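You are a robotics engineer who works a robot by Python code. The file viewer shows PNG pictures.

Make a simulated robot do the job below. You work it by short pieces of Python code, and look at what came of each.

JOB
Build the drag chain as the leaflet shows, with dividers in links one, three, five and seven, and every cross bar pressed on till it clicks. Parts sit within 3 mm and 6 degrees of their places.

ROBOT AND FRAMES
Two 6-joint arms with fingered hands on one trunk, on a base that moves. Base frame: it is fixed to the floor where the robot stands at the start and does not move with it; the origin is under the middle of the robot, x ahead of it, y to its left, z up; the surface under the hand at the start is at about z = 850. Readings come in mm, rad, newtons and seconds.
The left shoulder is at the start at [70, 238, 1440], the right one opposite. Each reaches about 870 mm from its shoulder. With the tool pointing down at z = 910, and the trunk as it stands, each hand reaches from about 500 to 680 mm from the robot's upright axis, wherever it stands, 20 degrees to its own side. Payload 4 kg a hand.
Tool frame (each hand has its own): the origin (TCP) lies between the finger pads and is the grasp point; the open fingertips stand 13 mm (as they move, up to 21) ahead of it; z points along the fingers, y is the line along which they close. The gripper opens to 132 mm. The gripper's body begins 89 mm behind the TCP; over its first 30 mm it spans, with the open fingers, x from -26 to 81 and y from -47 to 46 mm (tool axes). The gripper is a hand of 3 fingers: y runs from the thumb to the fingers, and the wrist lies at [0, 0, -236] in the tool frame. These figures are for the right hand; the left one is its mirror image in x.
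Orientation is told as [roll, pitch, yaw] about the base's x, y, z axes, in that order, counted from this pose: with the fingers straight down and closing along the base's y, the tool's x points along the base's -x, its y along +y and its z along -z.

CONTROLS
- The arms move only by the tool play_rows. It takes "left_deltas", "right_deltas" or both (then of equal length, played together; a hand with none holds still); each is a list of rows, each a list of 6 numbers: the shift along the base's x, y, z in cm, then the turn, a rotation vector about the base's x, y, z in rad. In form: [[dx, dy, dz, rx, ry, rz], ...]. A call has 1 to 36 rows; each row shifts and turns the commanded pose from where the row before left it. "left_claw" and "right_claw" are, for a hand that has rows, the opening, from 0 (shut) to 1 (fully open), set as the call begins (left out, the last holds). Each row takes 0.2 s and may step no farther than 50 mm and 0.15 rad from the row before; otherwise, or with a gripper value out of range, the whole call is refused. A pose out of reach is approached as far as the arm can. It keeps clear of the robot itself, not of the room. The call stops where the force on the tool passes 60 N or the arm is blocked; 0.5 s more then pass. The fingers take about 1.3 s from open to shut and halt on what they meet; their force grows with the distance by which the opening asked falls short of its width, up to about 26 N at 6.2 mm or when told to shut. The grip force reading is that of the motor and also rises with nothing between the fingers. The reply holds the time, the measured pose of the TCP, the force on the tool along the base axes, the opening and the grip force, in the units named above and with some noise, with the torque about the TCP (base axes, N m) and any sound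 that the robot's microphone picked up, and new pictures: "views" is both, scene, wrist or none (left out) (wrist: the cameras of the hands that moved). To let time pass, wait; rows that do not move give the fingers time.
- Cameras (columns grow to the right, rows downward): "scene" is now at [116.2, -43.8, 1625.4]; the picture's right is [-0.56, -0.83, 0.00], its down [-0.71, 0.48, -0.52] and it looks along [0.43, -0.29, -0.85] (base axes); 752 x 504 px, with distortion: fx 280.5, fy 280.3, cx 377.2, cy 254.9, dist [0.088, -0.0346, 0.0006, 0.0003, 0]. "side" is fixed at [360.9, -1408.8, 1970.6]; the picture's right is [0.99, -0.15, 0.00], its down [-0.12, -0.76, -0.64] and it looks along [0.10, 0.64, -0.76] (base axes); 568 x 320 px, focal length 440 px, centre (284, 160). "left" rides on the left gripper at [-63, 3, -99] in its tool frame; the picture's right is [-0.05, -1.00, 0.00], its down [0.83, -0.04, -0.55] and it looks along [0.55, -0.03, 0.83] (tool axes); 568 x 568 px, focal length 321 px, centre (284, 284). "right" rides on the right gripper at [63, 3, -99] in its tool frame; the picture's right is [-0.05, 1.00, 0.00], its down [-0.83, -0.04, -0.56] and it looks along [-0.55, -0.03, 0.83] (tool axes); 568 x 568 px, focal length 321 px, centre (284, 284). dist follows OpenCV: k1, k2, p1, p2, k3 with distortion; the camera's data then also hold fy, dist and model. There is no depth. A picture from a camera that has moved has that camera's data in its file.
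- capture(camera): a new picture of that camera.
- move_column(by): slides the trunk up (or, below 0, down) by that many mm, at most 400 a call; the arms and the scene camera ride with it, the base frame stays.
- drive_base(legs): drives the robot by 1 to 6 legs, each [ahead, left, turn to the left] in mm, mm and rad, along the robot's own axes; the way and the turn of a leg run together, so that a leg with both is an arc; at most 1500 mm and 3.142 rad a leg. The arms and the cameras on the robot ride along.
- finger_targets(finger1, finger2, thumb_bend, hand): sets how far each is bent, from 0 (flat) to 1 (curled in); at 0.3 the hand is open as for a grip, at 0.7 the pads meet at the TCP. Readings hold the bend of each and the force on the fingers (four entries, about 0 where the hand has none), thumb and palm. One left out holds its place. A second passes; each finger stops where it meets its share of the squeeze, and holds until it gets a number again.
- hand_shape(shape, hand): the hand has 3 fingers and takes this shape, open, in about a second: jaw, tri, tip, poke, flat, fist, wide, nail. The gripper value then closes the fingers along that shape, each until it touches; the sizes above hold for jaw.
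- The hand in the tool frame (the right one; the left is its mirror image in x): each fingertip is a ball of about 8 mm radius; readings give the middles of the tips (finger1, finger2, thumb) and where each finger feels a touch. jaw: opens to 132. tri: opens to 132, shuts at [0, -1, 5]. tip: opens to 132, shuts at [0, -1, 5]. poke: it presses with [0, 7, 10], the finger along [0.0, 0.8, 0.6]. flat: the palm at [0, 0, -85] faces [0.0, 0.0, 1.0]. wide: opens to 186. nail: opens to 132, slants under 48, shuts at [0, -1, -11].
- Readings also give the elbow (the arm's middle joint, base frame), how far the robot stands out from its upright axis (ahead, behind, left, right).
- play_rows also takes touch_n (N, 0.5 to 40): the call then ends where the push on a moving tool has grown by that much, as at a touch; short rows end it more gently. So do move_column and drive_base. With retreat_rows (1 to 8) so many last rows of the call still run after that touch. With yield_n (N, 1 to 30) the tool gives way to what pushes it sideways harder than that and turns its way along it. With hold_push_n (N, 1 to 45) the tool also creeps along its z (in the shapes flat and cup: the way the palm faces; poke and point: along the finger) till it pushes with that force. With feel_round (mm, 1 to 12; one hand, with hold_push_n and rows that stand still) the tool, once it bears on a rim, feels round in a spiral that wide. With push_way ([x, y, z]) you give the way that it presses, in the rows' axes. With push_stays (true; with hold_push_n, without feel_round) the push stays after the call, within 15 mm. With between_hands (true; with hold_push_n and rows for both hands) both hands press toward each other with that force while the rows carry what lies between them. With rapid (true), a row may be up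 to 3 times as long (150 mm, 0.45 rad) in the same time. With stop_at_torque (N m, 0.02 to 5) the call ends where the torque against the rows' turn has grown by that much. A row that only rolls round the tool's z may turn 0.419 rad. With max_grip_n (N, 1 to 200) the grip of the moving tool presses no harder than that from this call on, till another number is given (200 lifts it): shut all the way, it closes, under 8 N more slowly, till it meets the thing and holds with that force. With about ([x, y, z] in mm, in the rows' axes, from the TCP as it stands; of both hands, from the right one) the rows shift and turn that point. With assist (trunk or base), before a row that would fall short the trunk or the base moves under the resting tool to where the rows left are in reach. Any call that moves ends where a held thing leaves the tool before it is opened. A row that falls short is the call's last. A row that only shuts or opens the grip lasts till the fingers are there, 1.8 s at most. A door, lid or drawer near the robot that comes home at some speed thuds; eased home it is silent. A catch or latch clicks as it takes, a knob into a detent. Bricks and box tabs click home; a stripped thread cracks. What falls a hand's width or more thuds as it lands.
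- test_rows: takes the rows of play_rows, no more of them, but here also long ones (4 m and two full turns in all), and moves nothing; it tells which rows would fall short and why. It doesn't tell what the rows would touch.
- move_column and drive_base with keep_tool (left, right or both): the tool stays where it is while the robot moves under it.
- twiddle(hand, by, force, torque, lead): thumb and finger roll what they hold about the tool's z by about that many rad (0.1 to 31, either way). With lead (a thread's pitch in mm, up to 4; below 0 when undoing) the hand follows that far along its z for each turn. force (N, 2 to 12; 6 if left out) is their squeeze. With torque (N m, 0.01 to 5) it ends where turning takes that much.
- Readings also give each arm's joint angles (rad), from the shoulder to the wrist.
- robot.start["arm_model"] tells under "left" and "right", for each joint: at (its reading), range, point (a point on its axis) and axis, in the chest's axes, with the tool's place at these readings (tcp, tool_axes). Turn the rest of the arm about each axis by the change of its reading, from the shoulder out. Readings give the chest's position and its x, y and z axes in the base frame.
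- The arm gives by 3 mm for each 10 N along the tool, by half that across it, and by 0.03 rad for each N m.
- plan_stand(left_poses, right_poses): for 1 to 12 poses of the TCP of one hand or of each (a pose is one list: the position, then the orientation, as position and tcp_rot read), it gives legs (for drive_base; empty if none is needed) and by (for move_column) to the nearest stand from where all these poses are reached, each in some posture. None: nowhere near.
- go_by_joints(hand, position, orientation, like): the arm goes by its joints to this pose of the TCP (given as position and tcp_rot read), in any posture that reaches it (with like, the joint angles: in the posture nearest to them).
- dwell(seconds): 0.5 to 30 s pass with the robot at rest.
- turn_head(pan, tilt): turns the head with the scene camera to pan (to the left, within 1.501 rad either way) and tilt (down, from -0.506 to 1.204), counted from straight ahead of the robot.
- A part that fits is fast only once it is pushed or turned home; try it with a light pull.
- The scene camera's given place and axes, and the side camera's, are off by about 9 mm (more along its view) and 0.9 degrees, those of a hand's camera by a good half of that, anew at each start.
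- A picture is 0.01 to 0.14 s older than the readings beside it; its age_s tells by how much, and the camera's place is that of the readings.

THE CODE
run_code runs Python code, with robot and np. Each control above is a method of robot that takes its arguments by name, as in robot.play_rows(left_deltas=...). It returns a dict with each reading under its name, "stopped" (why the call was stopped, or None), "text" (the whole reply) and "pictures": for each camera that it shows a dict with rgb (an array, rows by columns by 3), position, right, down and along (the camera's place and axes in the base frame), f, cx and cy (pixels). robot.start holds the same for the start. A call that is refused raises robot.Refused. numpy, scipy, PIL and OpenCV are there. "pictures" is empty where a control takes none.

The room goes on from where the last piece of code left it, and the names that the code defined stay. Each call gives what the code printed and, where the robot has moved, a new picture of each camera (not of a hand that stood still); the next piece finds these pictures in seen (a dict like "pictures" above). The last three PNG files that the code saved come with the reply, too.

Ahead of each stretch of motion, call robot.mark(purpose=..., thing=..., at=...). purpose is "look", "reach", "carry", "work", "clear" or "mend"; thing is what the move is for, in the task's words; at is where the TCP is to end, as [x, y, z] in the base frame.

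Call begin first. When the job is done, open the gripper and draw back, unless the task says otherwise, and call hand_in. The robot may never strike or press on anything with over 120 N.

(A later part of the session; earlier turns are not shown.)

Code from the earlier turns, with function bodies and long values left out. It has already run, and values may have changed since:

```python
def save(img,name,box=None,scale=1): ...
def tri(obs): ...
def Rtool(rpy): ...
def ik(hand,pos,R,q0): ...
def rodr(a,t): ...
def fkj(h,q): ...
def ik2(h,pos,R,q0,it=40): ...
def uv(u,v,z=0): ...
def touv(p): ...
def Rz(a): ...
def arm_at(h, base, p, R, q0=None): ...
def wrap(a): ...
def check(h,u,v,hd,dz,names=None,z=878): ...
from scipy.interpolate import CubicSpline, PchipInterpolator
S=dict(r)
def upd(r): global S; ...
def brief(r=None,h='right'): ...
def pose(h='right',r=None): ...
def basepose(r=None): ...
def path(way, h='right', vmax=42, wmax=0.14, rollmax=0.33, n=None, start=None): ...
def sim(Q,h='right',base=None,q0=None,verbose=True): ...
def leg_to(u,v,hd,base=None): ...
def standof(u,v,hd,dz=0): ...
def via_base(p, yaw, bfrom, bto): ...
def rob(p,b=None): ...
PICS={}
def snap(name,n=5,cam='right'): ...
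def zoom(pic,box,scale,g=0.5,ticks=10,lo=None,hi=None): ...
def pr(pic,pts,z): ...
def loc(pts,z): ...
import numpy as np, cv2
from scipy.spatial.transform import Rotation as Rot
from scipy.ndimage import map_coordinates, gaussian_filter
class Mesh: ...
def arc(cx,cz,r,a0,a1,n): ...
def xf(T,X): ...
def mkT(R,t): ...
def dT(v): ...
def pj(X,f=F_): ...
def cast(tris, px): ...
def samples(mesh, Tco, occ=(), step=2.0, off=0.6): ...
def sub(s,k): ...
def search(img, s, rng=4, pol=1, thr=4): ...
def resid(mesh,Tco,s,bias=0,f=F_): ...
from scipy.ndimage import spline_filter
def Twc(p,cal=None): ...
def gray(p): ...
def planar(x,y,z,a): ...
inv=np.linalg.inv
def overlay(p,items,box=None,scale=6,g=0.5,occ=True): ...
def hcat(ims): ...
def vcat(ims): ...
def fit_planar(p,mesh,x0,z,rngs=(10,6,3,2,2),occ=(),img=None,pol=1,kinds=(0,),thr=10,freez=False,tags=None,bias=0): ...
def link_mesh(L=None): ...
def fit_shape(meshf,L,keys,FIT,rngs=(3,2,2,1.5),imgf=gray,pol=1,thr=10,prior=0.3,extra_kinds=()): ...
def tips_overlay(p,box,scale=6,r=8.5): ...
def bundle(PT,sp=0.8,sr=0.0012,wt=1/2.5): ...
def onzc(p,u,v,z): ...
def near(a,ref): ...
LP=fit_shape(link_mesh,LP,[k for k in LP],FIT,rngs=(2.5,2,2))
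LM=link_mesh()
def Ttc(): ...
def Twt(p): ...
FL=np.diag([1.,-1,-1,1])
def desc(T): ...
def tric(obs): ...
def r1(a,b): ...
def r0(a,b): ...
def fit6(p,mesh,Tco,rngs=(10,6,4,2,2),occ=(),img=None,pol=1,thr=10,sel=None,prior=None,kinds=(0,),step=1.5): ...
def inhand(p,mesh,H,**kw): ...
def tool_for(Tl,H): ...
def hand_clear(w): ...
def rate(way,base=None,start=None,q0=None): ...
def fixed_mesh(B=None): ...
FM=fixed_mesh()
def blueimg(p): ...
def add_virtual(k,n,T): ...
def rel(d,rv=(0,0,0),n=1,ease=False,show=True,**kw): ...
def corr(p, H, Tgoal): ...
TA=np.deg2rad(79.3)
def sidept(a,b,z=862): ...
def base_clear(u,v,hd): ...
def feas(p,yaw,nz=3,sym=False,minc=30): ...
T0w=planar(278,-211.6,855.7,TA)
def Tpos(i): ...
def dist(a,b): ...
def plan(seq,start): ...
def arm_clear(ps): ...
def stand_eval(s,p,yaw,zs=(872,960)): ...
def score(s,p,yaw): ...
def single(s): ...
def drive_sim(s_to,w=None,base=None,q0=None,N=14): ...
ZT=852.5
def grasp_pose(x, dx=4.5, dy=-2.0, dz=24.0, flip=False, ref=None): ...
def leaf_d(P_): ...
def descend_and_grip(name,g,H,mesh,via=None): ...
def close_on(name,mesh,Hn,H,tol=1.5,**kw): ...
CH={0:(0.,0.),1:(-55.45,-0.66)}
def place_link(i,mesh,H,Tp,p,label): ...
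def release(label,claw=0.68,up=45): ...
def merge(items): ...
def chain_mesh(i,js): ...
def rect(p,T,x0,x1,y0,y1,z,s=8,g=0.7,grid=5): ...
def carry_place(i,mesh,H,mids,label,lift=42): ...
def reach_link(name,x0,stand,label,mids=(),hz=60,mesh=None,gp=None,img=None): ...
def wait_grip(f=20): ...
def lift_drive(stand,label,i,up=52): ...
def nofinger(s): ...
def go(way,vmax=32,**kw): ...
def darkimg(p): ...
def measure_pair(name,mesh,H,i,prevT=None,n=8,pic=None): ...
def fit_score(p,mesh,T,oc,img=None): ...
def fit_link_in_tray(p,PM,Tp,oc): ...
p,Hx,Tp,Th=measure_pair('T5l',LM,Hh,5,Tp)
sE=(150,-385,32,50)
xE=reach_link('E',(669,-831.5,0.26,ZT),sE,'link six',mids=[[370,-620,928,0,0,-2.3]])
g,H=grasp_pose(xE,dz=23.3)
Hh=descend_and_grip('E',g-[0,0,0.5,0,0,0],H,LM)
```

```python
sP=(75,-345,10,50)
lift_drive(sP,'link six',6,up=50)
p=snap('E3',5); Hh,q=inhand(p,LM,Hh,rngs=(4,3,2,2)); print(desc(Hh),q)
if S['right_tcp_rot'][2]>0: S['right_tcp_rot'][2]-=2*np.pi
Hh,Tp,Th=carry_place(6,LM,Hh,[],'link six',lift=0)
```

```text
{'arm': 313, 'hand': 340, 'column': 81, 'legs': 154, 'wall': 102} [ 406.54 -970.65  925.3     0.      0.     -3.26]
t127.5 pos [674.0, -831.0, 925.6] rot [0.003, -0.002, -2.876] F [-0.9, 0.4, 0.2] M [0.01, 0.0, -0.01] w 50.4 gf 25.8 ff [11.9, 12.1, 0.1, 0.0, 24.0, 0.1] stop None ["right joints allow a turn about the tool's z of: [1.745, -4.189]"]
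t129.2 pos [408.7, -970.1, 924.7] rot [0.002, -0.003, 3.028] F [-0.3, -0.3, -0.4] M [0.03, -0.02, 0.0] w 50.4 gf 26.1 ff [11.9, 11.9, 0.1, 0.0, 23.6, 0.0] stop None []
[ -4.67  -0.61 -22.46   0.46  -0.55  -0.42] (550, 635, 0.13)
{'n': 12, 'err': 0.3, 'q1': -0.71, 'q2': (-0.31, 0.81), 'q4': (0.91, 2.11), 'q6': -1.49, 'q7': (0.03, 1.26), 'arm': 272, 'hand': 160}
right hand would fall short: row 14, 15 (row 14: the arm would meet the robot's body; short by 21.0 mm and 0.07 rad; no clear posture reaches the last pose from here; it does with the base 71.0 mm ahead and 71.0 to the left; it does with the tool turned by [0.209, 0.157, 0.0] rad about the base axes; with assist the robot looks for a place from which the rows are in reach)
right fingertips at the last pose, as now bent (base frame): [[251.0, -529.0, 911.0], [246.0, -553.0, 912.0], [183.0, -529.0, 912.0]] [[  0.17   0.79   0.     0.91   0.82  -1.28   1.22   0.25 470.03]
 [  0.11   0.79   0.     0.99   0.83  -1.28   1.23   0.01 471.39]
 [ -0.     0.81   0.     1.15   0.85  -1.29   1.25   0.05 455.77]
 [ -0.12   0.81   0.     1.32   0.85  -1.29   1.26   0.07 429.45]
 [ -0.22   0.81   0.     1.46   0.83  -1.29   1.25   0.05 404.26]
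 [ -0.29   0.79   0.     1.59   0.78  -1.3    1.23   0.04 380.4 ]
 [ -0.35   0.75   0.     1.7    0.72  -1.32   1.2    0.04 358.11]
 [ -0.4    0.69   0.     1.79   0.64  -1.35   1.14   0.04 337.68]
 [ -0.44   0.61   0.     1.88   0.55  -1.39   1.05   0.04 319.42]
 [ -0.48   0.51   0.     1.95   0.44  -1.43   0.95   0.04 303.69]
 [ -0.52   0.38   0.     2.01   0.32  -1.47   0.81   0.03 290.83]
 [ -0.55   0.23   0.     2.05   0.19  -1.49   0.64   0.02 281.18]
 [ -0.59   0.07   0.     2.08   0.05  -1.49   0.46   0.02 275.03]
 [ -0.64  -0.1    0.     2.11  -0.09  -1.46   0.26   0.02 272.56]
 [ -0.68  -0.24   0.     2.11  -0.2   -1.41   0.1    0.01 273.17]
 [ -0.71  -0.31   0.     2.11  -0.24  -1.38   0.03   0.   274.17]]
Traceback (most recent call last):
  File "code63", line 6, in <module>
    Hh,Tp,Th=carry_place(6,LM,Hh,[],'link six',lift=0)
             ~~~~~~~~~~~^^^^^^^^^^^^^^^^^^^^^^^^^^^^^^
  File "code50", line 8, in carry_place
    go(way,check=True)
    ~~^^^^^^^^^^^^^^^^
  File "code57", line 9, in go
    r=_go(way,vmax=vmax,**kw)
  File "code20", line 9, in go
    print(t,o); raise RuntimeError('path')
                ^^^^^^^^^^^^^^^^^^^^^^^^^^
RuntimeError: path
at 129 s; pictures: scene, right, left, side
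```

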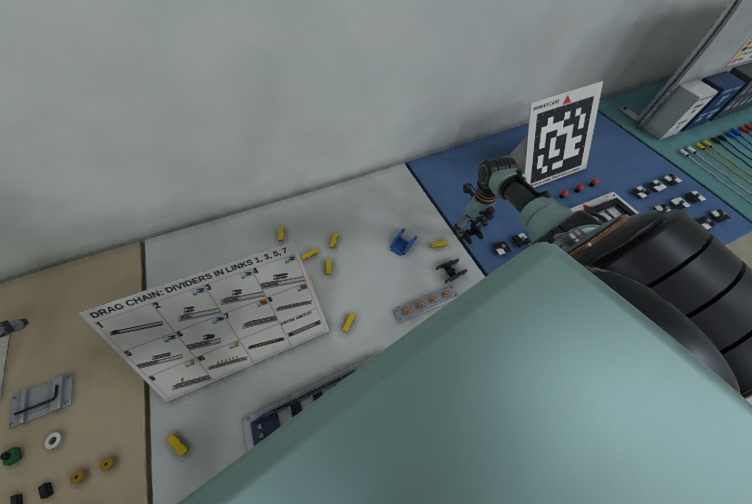

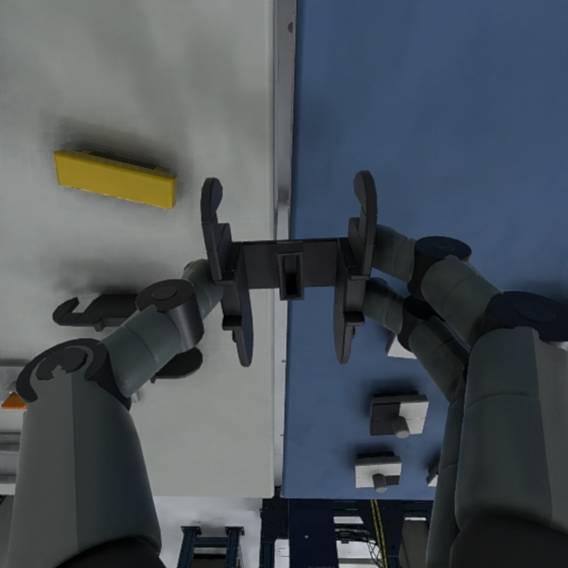

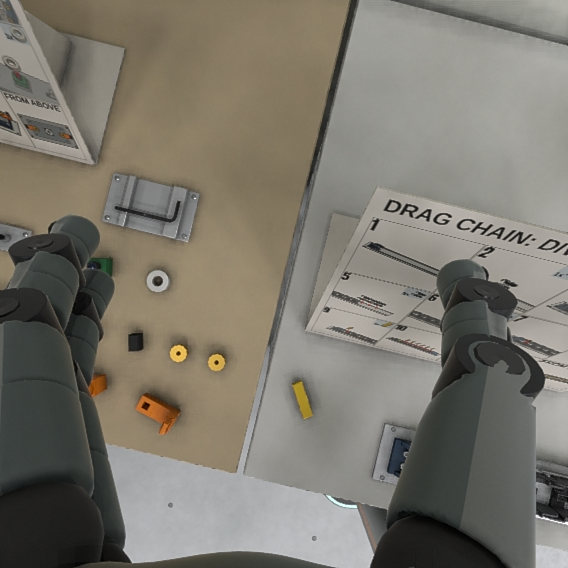

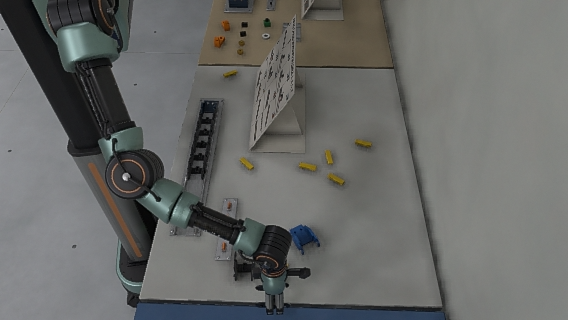

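```python
EP=dict(x1=-11.5,x2=-42,z2=8,fx=-48,ft=5,f0=11.9,Ht=28.5,m=11.9)
def end_mesh(B=None):
    B=B or EP; L=LP; M=Mesh(); h=L['P']/2;c=L['zc'];m=B['m']
    for s in (1,-1):
        M.prism([(m,0),(B['x2'],0),(B['x2'],B['z2']),(B['x1'],B['Ht']),(m,B['Ht'])],s*L['Wi'],s*L['Wo'],tag='mid')
        y0,y1=s*L['Woi'],s*L['Wo']; Ht=L['Hh']
        M.prism([(m,0),(h-L['sm'],0),(h-L['sw'],L['smz']),(h-L['sw'],Ht),(m,Ht)],y0,y1,tag='hookplate')
        A=[(h+x*L['Rh'],c+z*((Ht-c) if z>0 else c)) for x,z in arc(0,0,1,90,-60,11)]
        M.prism([(h-L['sw'],L['stop']),(h+L['sw'],L['stop']),(h+L['sw'],Ht-0.8),(h,Ht),(h-L['sw'],Ht)],y0,y1,tag='hook')
        M.prism([(h+L['sw'],Ht-0.8)]+A[2:-1]+[(h+L['sm']+0.6,L['tipz']),(h+L['sw'],L['smz'])],y0,y1,tag='hook')
    M.box(B['fx'],B['f0'],-L['Wi'],L['Wi'],0,B['ft'],tag='floor')
    return M.done()
EM=end_mesh(); FB={}
for k in ['R2','G_a','D2']:
    x,q=fit_planar(PICS[k],EM,(517,-790,np.deg2rad(-71.6)),ZT,rngs=(8,6,4,3,2),img=blueimg(PICS[k])); FB[(k,'e')]=x; print(k,x,q)
EP=fit_shape(end_mesh,EP,list(EP),FB,rngs=(5,4,3,2),imgf=blueimg); EM=end_mesh(); print({k:round(float(v),2) for k,v in EP.items()},FB)
save(hcat([overlay(PICS[k],[(EM,planar(*x[[0,1,3,2]]))],scale=4.5,g=0.7) for (k,n),x in FB.items()]),'a.png')
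xE_=FB[('R2','e')].copy(); gb,Hb=grasp_pose(xE_,dx=0); print(gb)
for s in [(75,-295,10,50),(60,-300,8,50),(80,-290,6,50),(70,-280,5,50),(90,-290,10,50)]:
    print(s)
    for nm,pp,yw,zs in [('T6',Tpos(6)+[1,4,0],-100.7,(878,920)),('T8',Tpos(8),-100.7,(878,920)),('C',(342,-848),-98.6,(876,930)),('blue',gb[:2],np.rad2deg(gb[5]),(876,935))]:
        e=stand_eval(s,pp,yw,zs); print('   ',nm,e[0][0],round(e[0][1],1),e[1][0])
```

```text
R2 [ 519.08 -793.49   -1.22  852.5 ] (148, 149, 0.19)
G_a [ 518.79 -792.04   -1.23  852.5 ] (127, 167, 0.35)
D2 [ 517.   -790.     -1.25  852.5 ] (0, 16, nan)
med 0.198 495
med 0.163 494
med 0.139 493
med 0.142 492
{'x1': -11.66, 'x2': -39.86, 'z2': 6.05, 'fx': -50.12, 'ft': 5.38, 'f0': 11.09, 'Ht': 28.59, 'm': 11.54} {('R2', 'e'): array([ 519.27, -793.7 ,   -1.22,  852.5 ]), ('G_a', 'e'): array([ 519.16, -793.44,   -1.24,  852.5 ]), ('D2', 'e'): array([ 517.  , -790.  ,   -1.25,  852.5 ])}
[ 517.39 -794.39  876.5     0.      0.     -4.36]
(75, -295, 10, 50)
    T6 [-0.67 -0.02  0.    2.   -0.01 -1.33  0.18] 0.0 [-0.71 -0.02  0.    2.15 -0.02 -1.44  0.18]
    T8 [-0.77  0.5   0.    1.96  0.39 -1.16  0.39] 0.1 [-0.84  0.64  0.    2.11  0.44 -1.2   0.52]
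    C [-0.22  0.77  0.    1.27  0.85 -1.15 -0.07] 0.0 [-0.34  0.94  0.    1.47  0.98 -1.18  0.07]
    blue [ 0.49  0.45  0.    0.65  0.42 -1.21  2.42] 0.0 [ 0.37  0.51  0.    0.99  0.48 -1.43  2.52]
(60, -300, 8, 50)
    T6 [-0.6  -0.06  0.    1.96 -0.05 -1.36  0.13] 0.0 [-0.63 -0.07  0.    2.11 -0.06 -1.48  0.11]
    T8 [-0.68  0.44  0.    1.94  0.36 -1.23  0.32] 0.0 [-0.74  0.56  0.    2.09  0.42 -1.3   0.43]
    C [-0.1   0.7   0.    1.22  0.75 -1.21 -0.12] 0.0 [-0.19  0.84  0.    1.42  0.86 -1.29  0.  ]
    blue [ 0.68  0.38  0.    0.36  0.33 -1.11  2.35] 0.1 [ 0.49  0.44  0.    0.86  0.39 -1.41  2.47]
(80, -290, 6, 50)
    T6 [-0.64 -0.06  0.    1.98 -0.05 -1.34  0.09] 0.0 [-0.68 -0.08  0.    2.13 -0.06 -1.46  0.08]
    T8 [-0.71  0.45  0.    1.95  0.36 -1.21  0.29] 0.1 [-0.77  0.57  0.    2.1   0.42 -1.27  0.41]
    C [-0.11  0.7   0.    1.24  0.75 -1.22 -0.14] 0.0 [-0.21  0.84  0.    1.45  0.86 -1.28 -0.01]
    blue [ 0.59  0.38  0.    0.54  0.34 -1.18  2.37] 0.1 [ 0.45  0.43  0.    0.93  0.39 -1.43  2.47]
(70, -280, 5, 50)
    T6 [-0.6  -0.03  0.    1.96 -0.02 -1.36  0.09] 0.0 [-0.63 -0.03  0.    2.12 -0.03 -1.48  0.08]
    T8 [-0.66  0.47  0.    1.92  0.39 -1.23  0.27] 0.0 [-0.72  0.59  0.    2.07  0.45 -1.29  0.38]
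    C [-0.03  0.67  0.    1.17  0.72 -1.23 -0.2 ] 0.0 [-0.12  0.8   0.    1.38  0.83 -1.32 -0.08]
    blue [ 0.82  0.36  0.    0.14  0.29 -1.01  2.28] 4.4 [ 0.54  0.41  0.    0.8   0.36 -1.39  2.42]
(90, -290, 10, 50)
    T6 [-0.72 -0.01  0.    2.01 -0.   -1.3   0.18] 0.0 [-0.76 -0.01  0.    2.17 -0.01 -1.41  0.18]
    T8 [-0.82  0.52  0.    1.97  0.39 -1.12  0.41] 0.1 [-0.9   0.67  0.    2.12  0.44 -1.15  0.55]
    C [-0.28  0.8   0.    1.31  0.88 -1.12 -0.06] 0.0 [-0.42  0.99  0.    1.5   1.02 -1.12  0.09]
    blue [ 0.4   0.47  0.    0.77  0.46 -1.25  2.44] 0.0 [ 0.3   0.54  0.    1.07  0.52 -1.44  2.54]
at 129 s; pictures: a.png
```

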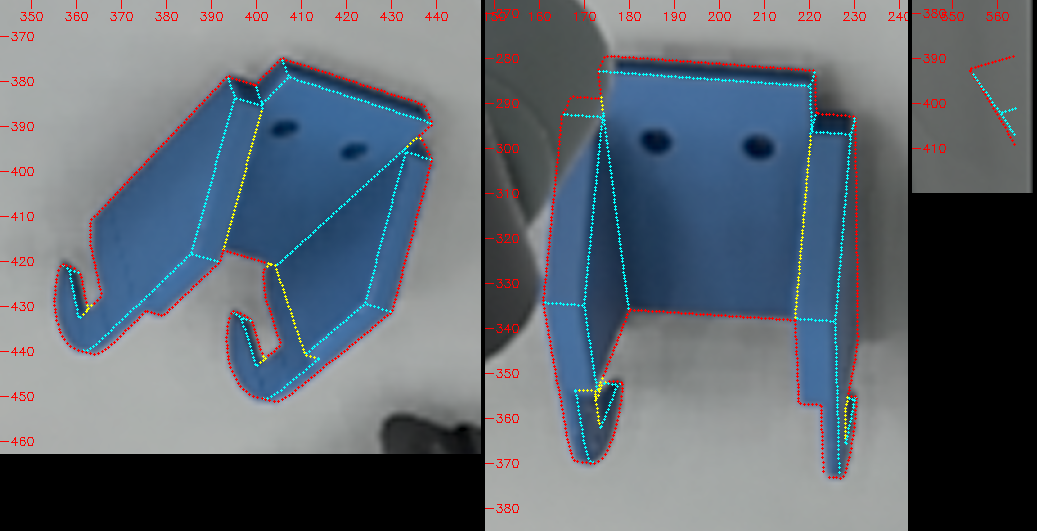

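```python
robot.mark(purpose='carry',thing='link six',at=list(Tpos(6)+[0,0,23]))
r=upd(robot.drive_base(legs=[leg_to(75,-295,10)])); brief()
if S['right_tcp_rot'][2]>0: S['right_tcp_rot'][2]-=2*np.pi
Hh,Tp,Th=carry_place(6,LM,Hh,[],'link six',lift=0)
```

```text
t130.7 pos [413.7, -915.9, 927.4] rot [0.007, -0.001, 3.027] F [-0.2, 0.4, 0.5] M [-0.02, 0.02, -0.01] w 50.4 gf 25.3 ff [11.7, 11.9, 0.0, 0.1, 23.8, 0.0] stop None []
{'n': 12, 'err': 0.1, 'q1': -0.72, 'q2': (-0.0, 0.84), 'q4': (0.94, 2.14), 'q6': -1.44, 'q7': (0.18, 1.25), 'arm': 270, 'hand': 160}
t134.6 pos [216.4, -540.5, 915.2] rot [0.002, -0.01, -1.752] F [0.4, -0.5, -0.7] M [0.05, 0.0, 0.0] w 50.6 gf 25.8 ff [11.7, 11.7, 0.1, 0.1, 23.4, 0.0] stop None ["right joints allow a turn about the tool's z of: [2.793, -3.142]"]
T6h in hand [ -4.53  -0.55 -22.76   0.41  -0.84  -0.39] (517, 628, 0.12) prev [ 224.93 -488.83  856.01] 79.54 (371, 415, 0.19) held in prev [-55.99  -1.48  36.84   0.36  -0.08  -0.47]
t135.4 pos [215.8, -538.6, 909.0] rot [0.009, -0.015, -1.752] F [-0.1, -0.4, -0.9] M [0.0, 0.04, -0.01] w 50.6 gf 25.7 ff [11.6, 11.6, 0.1, 0.0, 23.4, 0.1] stop None ["right joints allow a turn about the tool's z of: [2.793, -3.142]"]
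T6i in hand [ -4.52  -0.57 -22.73   0.39  -0.91  -0.4 ] (525, 625, 0.12) prev [ 225.88 -490.24  856.39] 79.58 (393, 441, 0.2) held in prev [-55.87   0.15  31.31  -0.1   -0.04  -0.49]
last correction [-0.22 -0.59 -1.81] [-0.31  1.88  3.69]
t138.0 pos [214.1, -541.0, 877.0] rot [0.009, -0.015, -1.752] F [0.6, 0.1, 0.7] M [0.0, 0.02, 0.04] w 50.9 gf 25.5 ff [12.4, 12.6, 0.0, 0.0, 25.2, 0.0] stop stopped in row 9 (right hand): the force on the tool changed by as much as was asked; the commanded pose now lies on the row's line, as far along as the tool got ["right joints allow a turn about the tool's z of: [2.793, -3.142]", "stopped in row 9 (right hand): the force on the tool changed by as much as was asked; the commanded pose now lies on the row's line, as far along as the tool got"]
T6j in hand [ -4.46  -0.55 -22.56   0.56  -1.01  -0.36] (422, 509, 0.12) prev [ 225.94 -491.65  855.58] 79.13 (341, 425, 0.21) held in prev [-56.21  -0.58  -0.04   0.04  -0.08   0.12]
result [-56.21  -0.58  -0.04   0.04  -0.08   0.12]
{0: (0.0, 0.0), 1: (-55.7, -0.5), 2: (-111.8, -0.3), 3: (-167.2, 0.0), 4: (-223.48999999999998, 0.0), 5: (-279.5, 0.0), 6: (-335.71, 0.0)}
at 138 s; pictures: scene, right, left, side, a.png
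```

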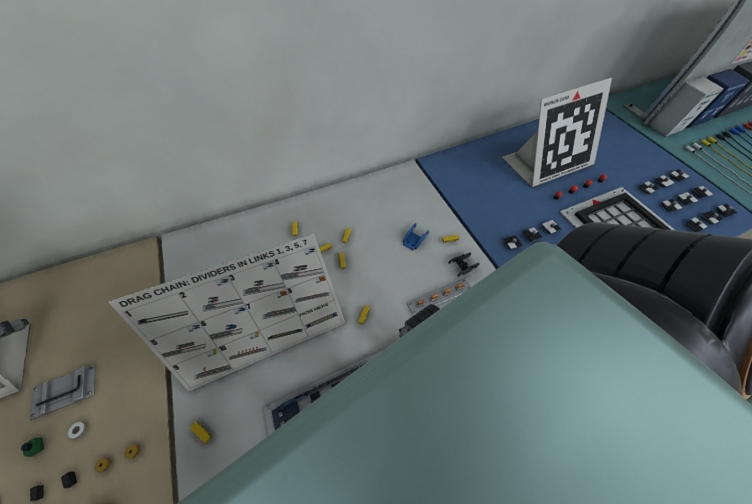

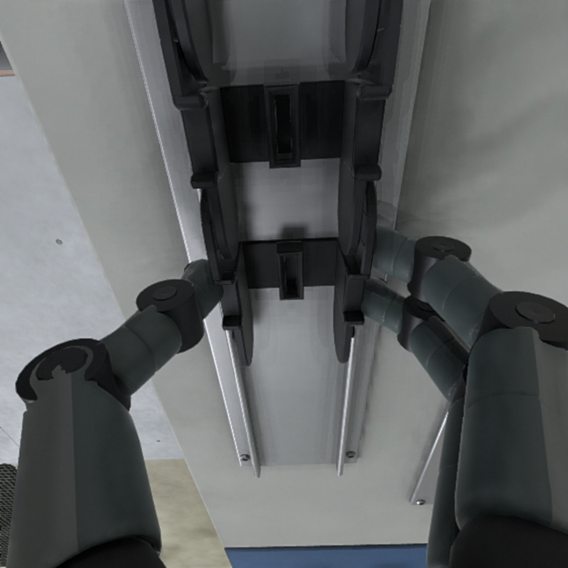

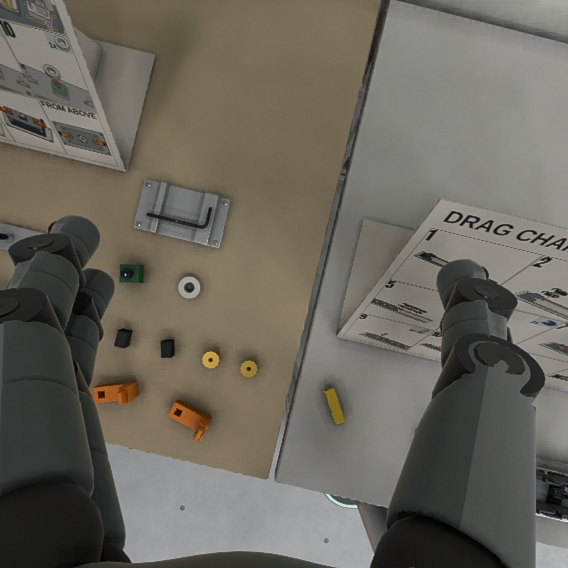

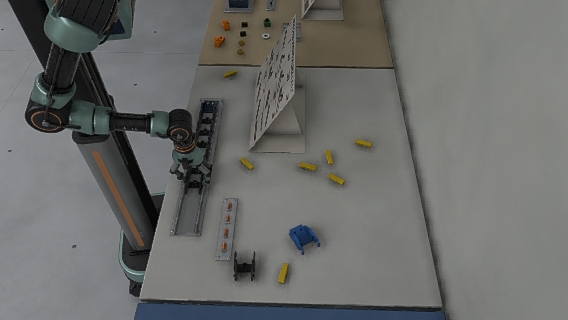

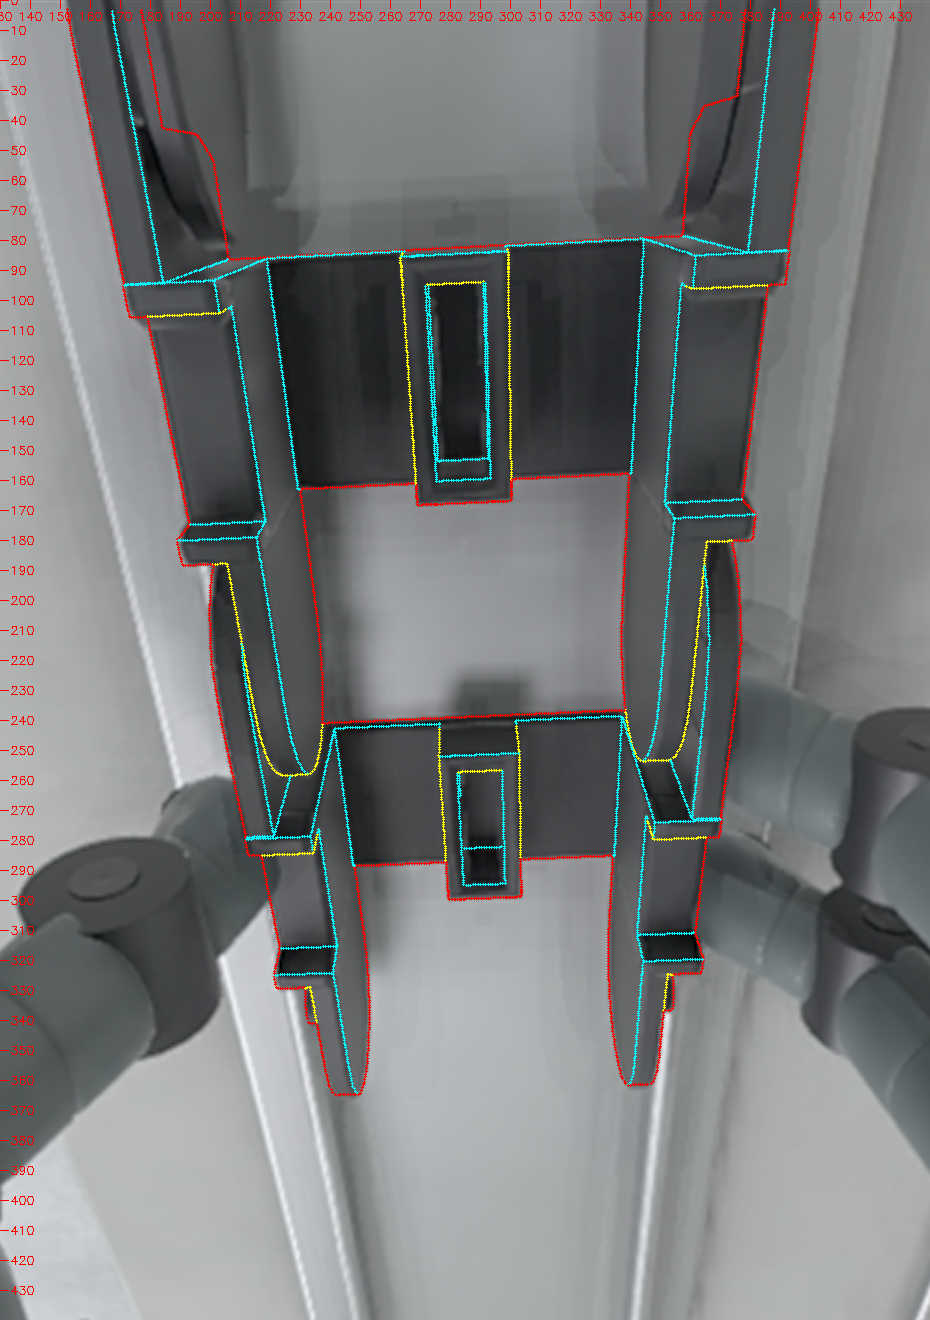

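```python
release('link six',claw=0.6)
p,Hx,Tp,Th=measure_pair('T6l',LM,Hh,6,Tp)
xC=reach_link('C',(341.5,-851.8,1.42,ZT),None,'link seven',hz=52)
g,H=grasp_pose(xC,dz=23.5,dy=-1); Hh=descend_and_grip('C',g-[0,0,1.0,0,0,0],H,LM); wait_grip()
Hh,Tp,Th=carry_place(7,LM,Hh,[],'link seven',lift=45)
```

```text
t139.3 pos [214.1, -540.9, 876.8] rot [0.009, -0.015, -1.752] F [0.6, 1.2, -0.4] M [0.02, 0.01, 0.01] w 77.3 gf 0.0 ff [0.0, 0.0, 0.0, 0.1, 0.0, 0.1] stop None ["right joints allow a turn about the tool's z of: [2.793, -3.142]"]
T6l in hand [ -4.52  -0.51 -22.42   0.61  -1.02  -0.35] (478, 504, 0.12) prev [ 226.02 -491.7   855.59] 79.13 (346, 421, 0.21) held in prev [-56.1   -0.54  -0.02   0.06  -0.1    0.1 ]
{'n': 15, 'err': 0.2, 'q1': -0.71, 'q2': (-0.01, 0.92), 'q4': (1.45, 2.15), 'q6': -1.45, 'q7': (0.05, 0.43), 'arm': 258, 'hand': 152} q7 at pick None
t143.7 pos [344.3, -849.7, 927.9] rot [-0.003, 0.005, -1.72] F [0.6, 0.3, -0.2] M [-0.02, -0.01, -0.01] w 77.3 gf 0.1 ff [0.0, 0.0, 0.0, 0.0, 0.1, 0.1] stop None ["right joints allow a turn about the tool's z of: [2.967, -2.967]"]
[ 342.37 -851.64    1.42  852.38] (314, 358, 0.14)
t144.5 pos [343.9, -846.1, 875.5] rot [0.003, 0.002, -1.719] F [0.5, 0.5, -0.2] M [0.0, 0.01, -0.03] w 77.3 gf 0.1 ff [0.1, 0.1, 0.1, 0.0, 0.0, 0.0] stop None ["right joints allow a turn about the tool's z of: [2.967, -2.793]"]
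before closing [ -6.74   0.9  -22.78   0.38   0.15  -0.25] (545, 626, 0.16)
t145.2 pos [343.3, -847.4, 875.6] rot [0.003, 0.0, -1.72] F [-0.5, 0.0, -0.4] M [-0.02, -0.01, -0.03] w 63.0 gf 0.2 ff [0.0, 0.0, 0.1, 0.1, 0.1, 0.0] stop None ["right joints allow a turn about the tool's z of: [2.967, -2.793]"]
t146.5 pos [343.0, -847.6, 875.1] rot [0.003, 0.002, -1.72] F [0.4, 0.6, -0.4] M [-0.02, 0.01, -0.03] w 50.9 gf 26.1 ff [12.8, 12.8, 0.1, 0.1, 25.7, 0.0] stop None ["right joints allow a turn about the tool's z of: [2.967, -2.793]"]
held [ -4.55  -0.71 -23.34   0.72  -0.18  -0.39] (490, 630, 0.16)
{'n': 14, 'err': 0.1, 'q1': -0.76, 'q2': (0.29, 0.9), 'q4': (1.26, 2.14), 'q6': -1.35, 'q7': (-0.08, 0.44), 'arm': 303, 'hand': 199}
t151.1 pos [205.9, -589.6, 919.4] rot [0.006, -0.002, -1.755] F [0.3, -0.9, -0.4] M [-0.01, -0.02, -0.02] w 50.9 gf 25.8 ff [12.6, 12.7, 0.0, 0.0, 25.3, 0.0] stop None ["right joints allow a turn about the tool's z of: [2.618, -3.316]"]
T7h in hand [ -4.56  -0.7  -23.54   0.67  -0.23  -0.36] (526, 628, 0.14) prev [ 214.73 -547.13  856.69] 78.92 (361, 428, 0.24) held in prev [-50.13  -1.14  39.38   0.34   0.04  -0.01]
t151.9 pos [204.0, -596.6, 911.2] rot [0.015, -0.01, -1.755] F [0.0, 0.5, -0.4] M [0.01, -0.02, -0.02] w 50.9 gf 25.8 ff [12.7, 12.7, 0.0, 0.0, 25.3, 0.1] stop None ["right joints allow a turn about the tool's z of: [2.618, -3.316]"]
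T7i in hand [ -4.56  -0.7  -23.55   0.7   -0.18  -0.37] (521, 616, 0.15) prev [ 214.42 -544.74  854.97] 78.95 (372, 410, 0.25) held in prev [-57.8   -0.69  31.59  -0.1    0.35  -0.03]
last correction [-0.07  1.4  -2.06] [6.41 0.6  6.64]
t154.5 pos [203.1, -596.6, 879.4] rot [0.013, 0.002, -1.747] F [-1.2, 0.5, 1.9] M [0.01, 0.09, 0.01] w 50.9 gf 26.2 ff [12.6, 12.7, 0.0, 0.0, 25.9, 0.0] stop stopped in row 9 (right hand): the force on the tool changed by as much as was asked; the commanded pose now lies on the row's line, as far along as the tool got ["right joints allow a turn about the tool's z of: [2.618, -3.142]", "stopped in row 9 (right hand): the force on the tool changed by as much as was asked; the commanded pose now lies on the row's line, as far along as the tool got"]
T7j in hand [ -4.49  -0.63 -23.32   0.84  -0.2   -0.4 ] (415, 501, 0.14) prev [ 213.68 -545.29  856.21] 79.16 (353, 423, 0.23) held in prev [-56.4   -0.18  -0.04   0.05  -0.2    0.16]
result [-56.4   -0.18  -0.04   0.05  -0.2    0.16]
{0: (0.0, 0.0), 1: (-55.7, -0.5), 2: (-111.8, -0.3), 3: (-167.2, 0.0), 4: (-223.48999999999998, 0.0), 5: (-279.5, 0.0), 6: (-335.71, 0.0), 7: (-392.10999999999996, 0.0)}
at 154 s; pictures: scene, right, side, a.png
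```

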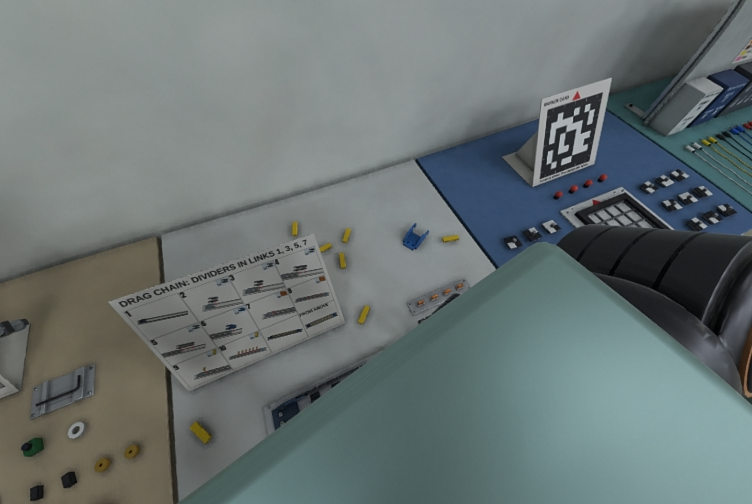

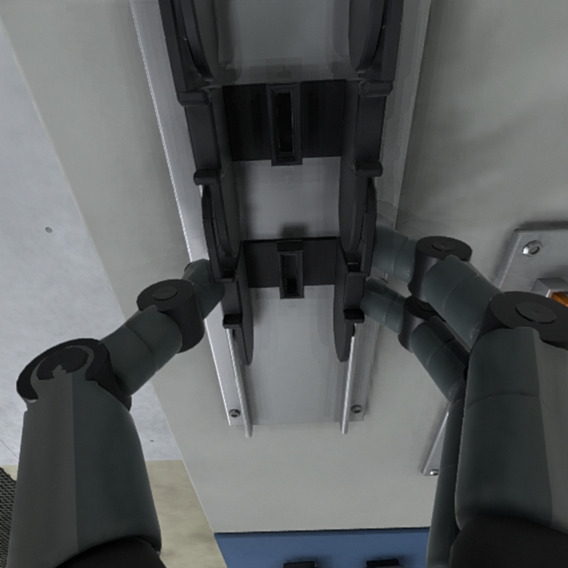

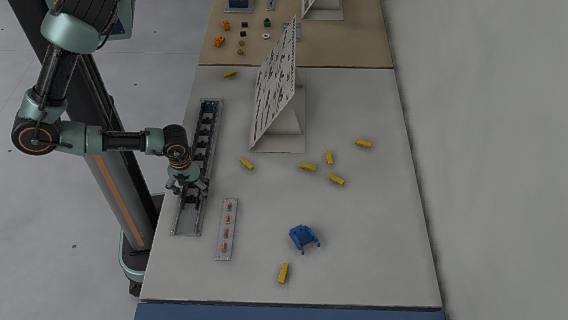

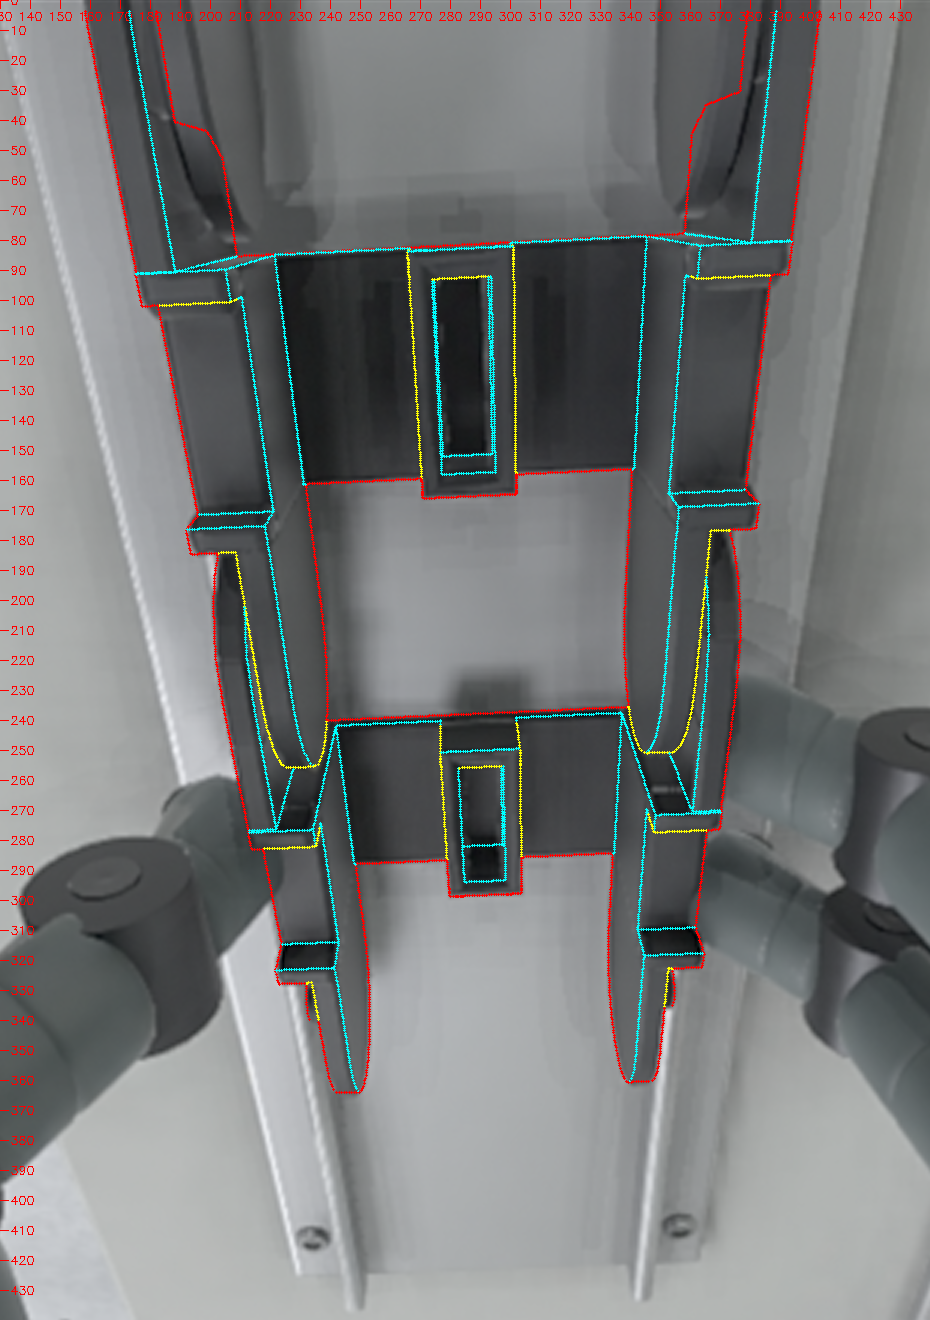

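```python
release('link seven',claw=0.6)
p,Hx,Tp,Th=measure_pair('T7l',LM,Hh,7,Tp)
_near=near
x0=np.array([519.2,-793.6,-1.23,ZT]); g,H=grasp_pose(x0,dx=-1,dy=-1,dz=23.5); print(g)
xe=reach_link('End',x0,None,'blue end piece',hz=52,mesh=EM,gp=dict(dx=-1,dy=-1,dz=23.5),img=blueimg)
p=PICS['End0']; save(overlay(p,[(EM,planar(*xe[[0,1,3,2]]))],scale=5,g=0.7),'a.png')
```

```text
t155.8 pos [202.5, -596.2, 878.8] rot [0.019, -0.003, -1.748] F [0.9, -0.2, -0.3] M [0.02, 0.0, 0.04] w 76.8 gf 0.1 ff [0.1, 0.0, 0.0, 0.0, 0.0, 0.0] stop None ["right joints allow a turn about the tool's z of: [2.618, -3.142]"]
T7l in hand [ -4.51  -0.97 -22.89   1.09  -0.16  -0.34] (487, 510, 0.13) prev [ 214.66 -546.14  856.86] 79.2 (347, 420, 0.2) held in prev [-56.31   0.22   0.03   0.15  -0.08   0.22]
[ 517.92 -792.99  876.      0.      0.     -4.37]
{'n': 37, 'err': 0.3, 'q1': -0.77, 'q2': (0.26, 0.6), 'q4': (0.93, 2.14), 'q6': -1.47, 'q7': (0.29, 2.51), 'arm': 264, 'hand': 198} q7 at pick None
Traceback (most recent call last):
  File "code67", line 6, in <module>
    xe=reach_link('End',x0,None,'blue end piece',hz=52,mesh=EM,gp=dict(dx=-1,dy=-1,dz=23.5),img=blueimg)
  File "code52", line 13, in reach_link
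    go(way,check=True)
    ~~^^^^^^^^^^^^^^^^
  File "code57", line 9, in go
    r=_go(way,vmax=vmax,**kw)
  File "code20", line 7, in go
    o=sim(Q,verbose=False); t=robot.test_rows(right_deltas=rows)['text']
                              ~~~~~~~~~~~~~~~^^^^^^^^^^^^^^^^^^^
Refused: the rows must be a list of 1 to 36 entries
at 156 s; pictures: scene, right, side
```

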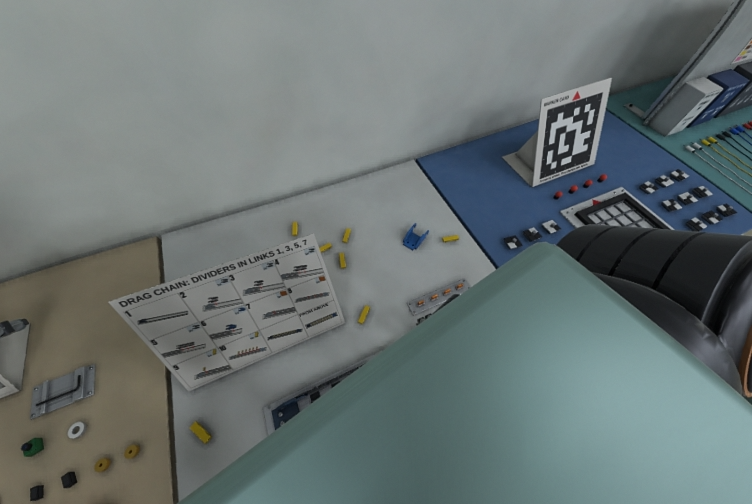

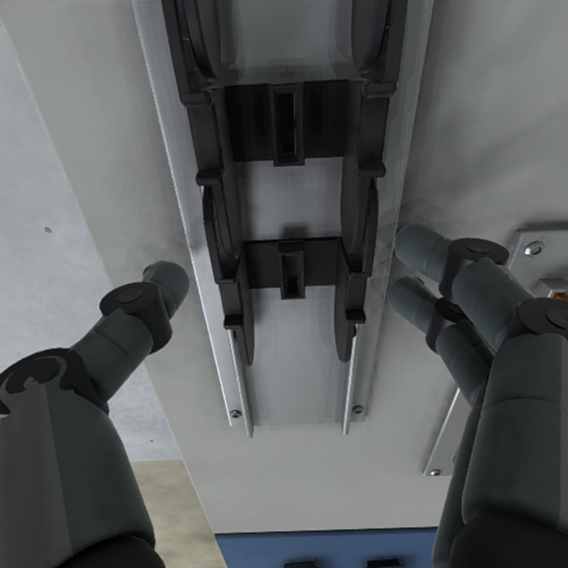

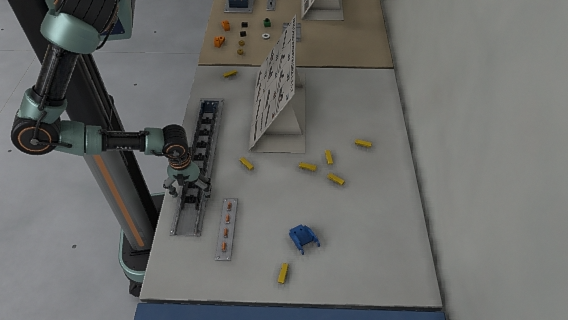

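```python
def path(way,h='right',vmax=42,wmax=0.14,n=None,start=None):
    p0=np.r_[S[h+'_position'],S[h+'_tcp_rot']] if start is None else np.array(start,float)
    W=np.array([p0]+[list(w) for w in way],float)
    seg=np.maximum(np.linalg.norm(np.diff(W[:,:3],axis=0),axis=1)/vmax,np.linalg.norm(np.diff(W[:,3:],axis=0),axis=1)/wmax)+1e-6
    s=np.r_[0,np.cumsum(seg)]
    f=PchipInterpolator(s,W) if len(W)>2 else (lambda t: W[0]+np.outer(t/s[-1],W[1]-W[0]))
    ts=np.linspace(0,s[-1],600); D=f(ts)
    c=np.r_[0,np.cumsum(np.maximum(np.linalg.norm(np.diff(D[:,:3],axis=0),axis=1)/vmax,np.linalg.norm(np.diff(D[:,3:],axis=0),axis=1)/wmax)+1e-9)]
    N=n or max(1,int(np.ceil(c[-1])))
    while True:
        w=np.ones(N)
        if N>=4: w[0]=w[-1]=0.5
        if N>=8: w[0]=w[-1]=0.35;w[1]=w[-2]=0.75
        if c[-1]/w.sum()<=1.03: break
        N+=1
    Q=f(np.interp(np.r_[0,np.cumsum(w)]/w.sum()*c[-1],c,ts)); rows=[]
    for a,b in zip(Q[:-1],Q[1:]):
        rows.append(list(np.r_[(b[:3]-a[:3])/10,Rot.from_matrix(Rtool(b[3:])@Rtool(a[3:]).T).as_rotvec()]))
    return rows,Q
xe=reach_link('End',x0,None,'blue end piece',hz=52,mesh=EM,gp=dict(dx=-1,dy=-1,dz=23.5),img=blueimg)
p=PICS['End0']; save(overlay(p,[(EM,planar(*xe[[0,1,3,2]]))],scale=5,g=0.7),'a.png')
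```

```text
{'n': 21, 'err': 0.3, 'q1': -0.76, 'q2': (0.26, 0.6), 'q4': (0.93, 2.14), 'q6': -1.47, 'q7': (0.29, 2.51), 'arm': 264, 'hand': 198} q7 at pick None
t160.8 pos [517.1, -793.8, 928.5] rot [-0.001, 0.0, 1.917] F [0.6, 0.4, -0.6] M [-0.02, 0.03, -0.02] w 76.8 gf 0.0 ff [0.0, 0.0, 0.0, 0.0, 0.0, 0.0] stop None ["right joints allow a turn about the tool's z of: [0.349, -5.411]"]
[ 519.17 -794.72   -1.23  852.68] (264, 294, 0.22)
at 161 s; pictures: scene, right, side, a.png
```

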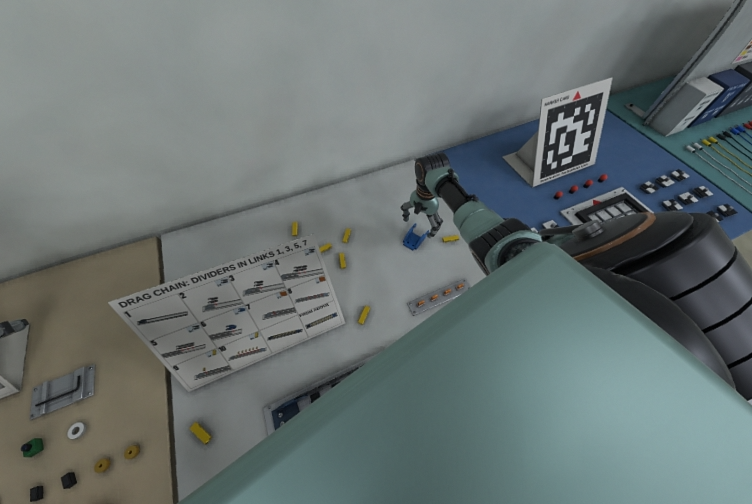

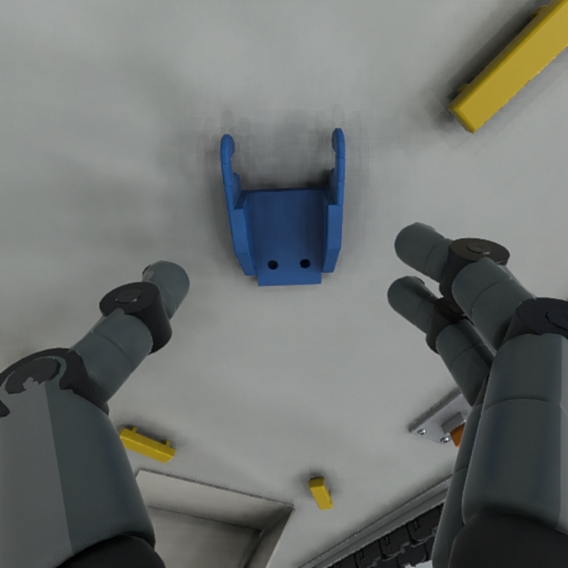

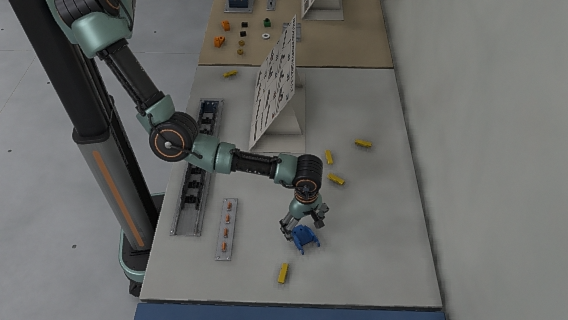

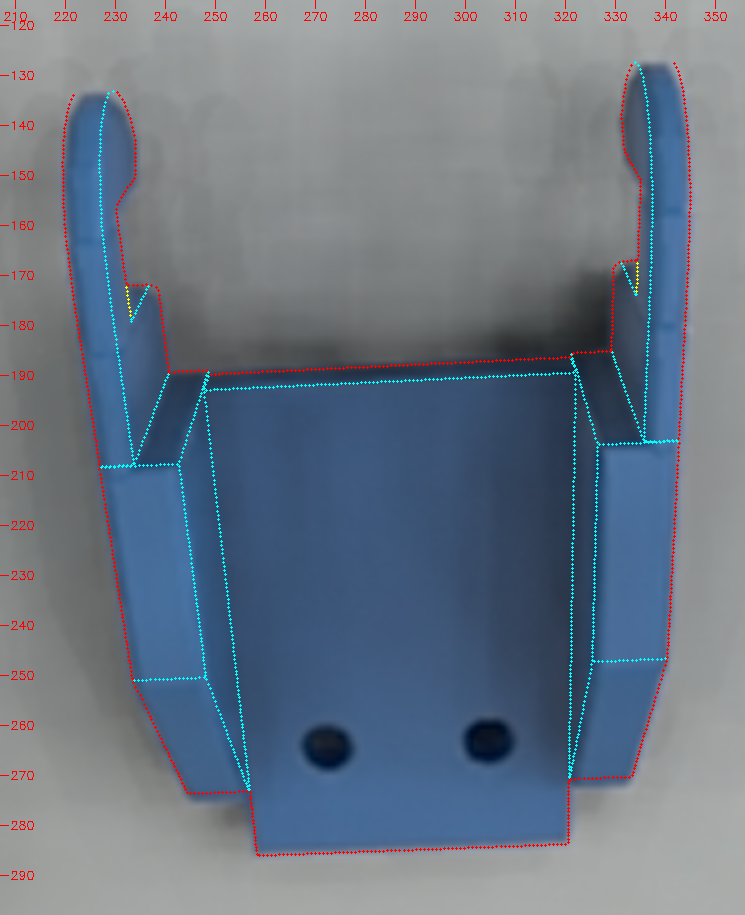

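```python
FB.pop(('D2','e')); FB[('End0','e')]=xe.copy(); EP.update(m=11.9,f0=11.9)
EP=fit_shape(end_mesh,EP,['x1','x2','z2','fx','ft','Ht'],FB,rngs=(3,2,2),imgf=blueimg); EM=end_mesh(); print({k:round(float(v),2) for k,v in EP.items()})
xe,q=fit_planar(p,EM,xe[:3],ZT,rngs=(3,2,2),freez=True,img=blueimg(p)); print(xe,q)
def inhand(p,mesh,H,**kw):
    if mesh is EM and kw.get('img') is None: kw['img']=blueimg(p)
    T,q=fit6(p,mesh,inv(Ttc())@FL@H,**kw); return FL@Ttc()@T,q
g,H=grasp_pose(xe,dx=-1,dy=-0.5,dz=23.5); Hh=descend_and_grip('End',g-[0,0,0.8,0,0,0],H,EM); wait_grip()
if S['right_tcp_rot'][2]>0: S['right_tcp_rot'][2]-=2*np.pi
Hh,Tp,Th=carry_place(8,EM,Hh,[],'blue end piece',lift=45)
```

```text
med 0.124 937
med 0.124 937
med 0.124 936
{'x1': -11.33, 'x2': -40.38, 'z2': 6.15, 'fx': -49.76, 'ft': 4.85, 'f0': 11.9, 'Ht': 28.64, 'm': 11.9}
[ 518.97 -794.18   -1.23  852.7 ] (263, 294, 0.13)
t162.3 pos [521.1, -792.6, 876.1] rot [-0.002, 0.002, 1.91] F [0.4, 0.0, 0.5] M [-0.01, -0.02, 0.0] w 76.8 gf 0.1 ff [0.1, 0.0, 0.0, 0.1, 0.1, 0.0] stop None ["right joints allow a turn about the tool's z of: [0.524, -5.411]"]
before closing [  0.15  -1.69 -23.66   0.06   0.17   0.27] (469, 520, 0.16)
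t163.0 pos [516.9, -791.9, 875.8] rot [0.0, 0.0, 1.918] F [0.6, -0.4, -0.1] M [-0.02, 0.03, -0.01] w 65.6 gf 0.1 ff [0.0, 0.0, 0.1, 0.1, 0.1, 0.0] stop None ["right joints allow a turn about the tool's z of: [0.524, -5.411]"]
t163.9 pos [517.2, -792.0, 875.9] rot [0.0, 0.0, 1.918] F [0.4, -0.3, -0.2] M [-0.02, -0.02, 0.02] w 50.6 gf 26.4 ff [9.7, 9.0, 0.1, 0.0, 18.8, 0.1] stop None ["right joints allow a turn about the tool's z of: [0.524, -5.411]"]
held [  1.29  -0.45 -23.47   0.14   0.22  -0.94] (397, 524, 0.17)
{'n': 22, 'err': 0.1, 'q1': -0.84, 'q2': (0.44, 0.68), 'q4': (0.63, 2.09), 'q6': -1.44, 'q7': (0.5, 2.5), 'arm': 275, 'hand': 217}
t169.3 pos [193.5, -653.5, 916.7] rot [0.001, 0.001, -1.749] F [0.6, -0.2, -1.4] M [0.03, -0.01, -0.04] w 50.5 gf 25.7 ff [12.7, 12.7, 0.0, 0.0, 25.2, 0.1] stop None ["right joints allow a turn about the tool's z of: [2.443, -3.491]"]
T8h in hand [  1.41  -0.65 -23.33   0.5    0.05  -0.81] (418, 524, 0.16) prev [ 203.22 -602.01  856.31] 79.4 (368, 431, 0.21) held in prev [-52.    -0.16  37.15   0.5    0.04  -0.53]
t170.1 pos [190.7, -658.0, 910.1] rot [0.01, 0.007, -1.74] F [0.9, 0.4, -0.3] M [0.02, 0.0, 0.0] w 50.5 gf 25.9 ff [12.7, 12.7, 0.0, 0.0, 25.3, 0.0] stop None ["right joints allow a turn about the tool's z of: [2.443, -3.491]"]
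T8i in hand [  1.41  -0.68 -23.32   0.34   0.03  -0.82] (400, 514, 0.17) prev [ 203.88 -602.3   855.88] 79.58 (375, 421, 0.19) held in prev [-56.37  -0.25  30.9   -0.26  -0.25  -0.05]
last correction [-0.31  0.66 -1.39] [-3.4   5.34 -4.1 ]
t172.6 pos [192.4, -656.5, 878.5] rot [0.01, 0.007, -1.74] F [-0.8, 0.2, 0.3] M [0.02, 0.01, -0.02] w 50.5 gf 26.0 ff [13.1, 13.0, 0.0, 0.0, 27.0, 0.1] stop stopped in row 9 (right hand): the force on the tool changed by as much as was asked; the commanded pose now lies on the row's line, as far along as the tool got ["right joints allow a turn about the tool's z of: [2.618, -3.316]", "stopped in row 9 (right hand): the force on the tool changed by as much as was asked; the commanded pose now lies on the row's line, as far along as the tool got"]
T8j in hand [  1.3   -0.7  -23.21   0.49   0.61  -0.8 ] (282, 371, 0.18) prev [ 205.05 -600.05  855.95] 79.26 (342, 396, 0.18) held in prev [-55.83  -0.9   -0.15  -0.01   0.26   0.19]
result [-55.83  -0.9   -0.15  -0.01   0.26   0.19]
{0: (0.0, 0.0), 1: (-55.7, -0.5), 2: (-111.8, -0.3), 3: (-167.2, 0.0), 4: (-223.48999999999998, 0.0), 5: (-279.5, 0.0), 6: (-335.71, 0.0), 7: (-392.10999999999996, 0.0), 8: (-447.93999999999994, 0.0)}
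at 173 s; pictures: scene, right, side, a.png
```

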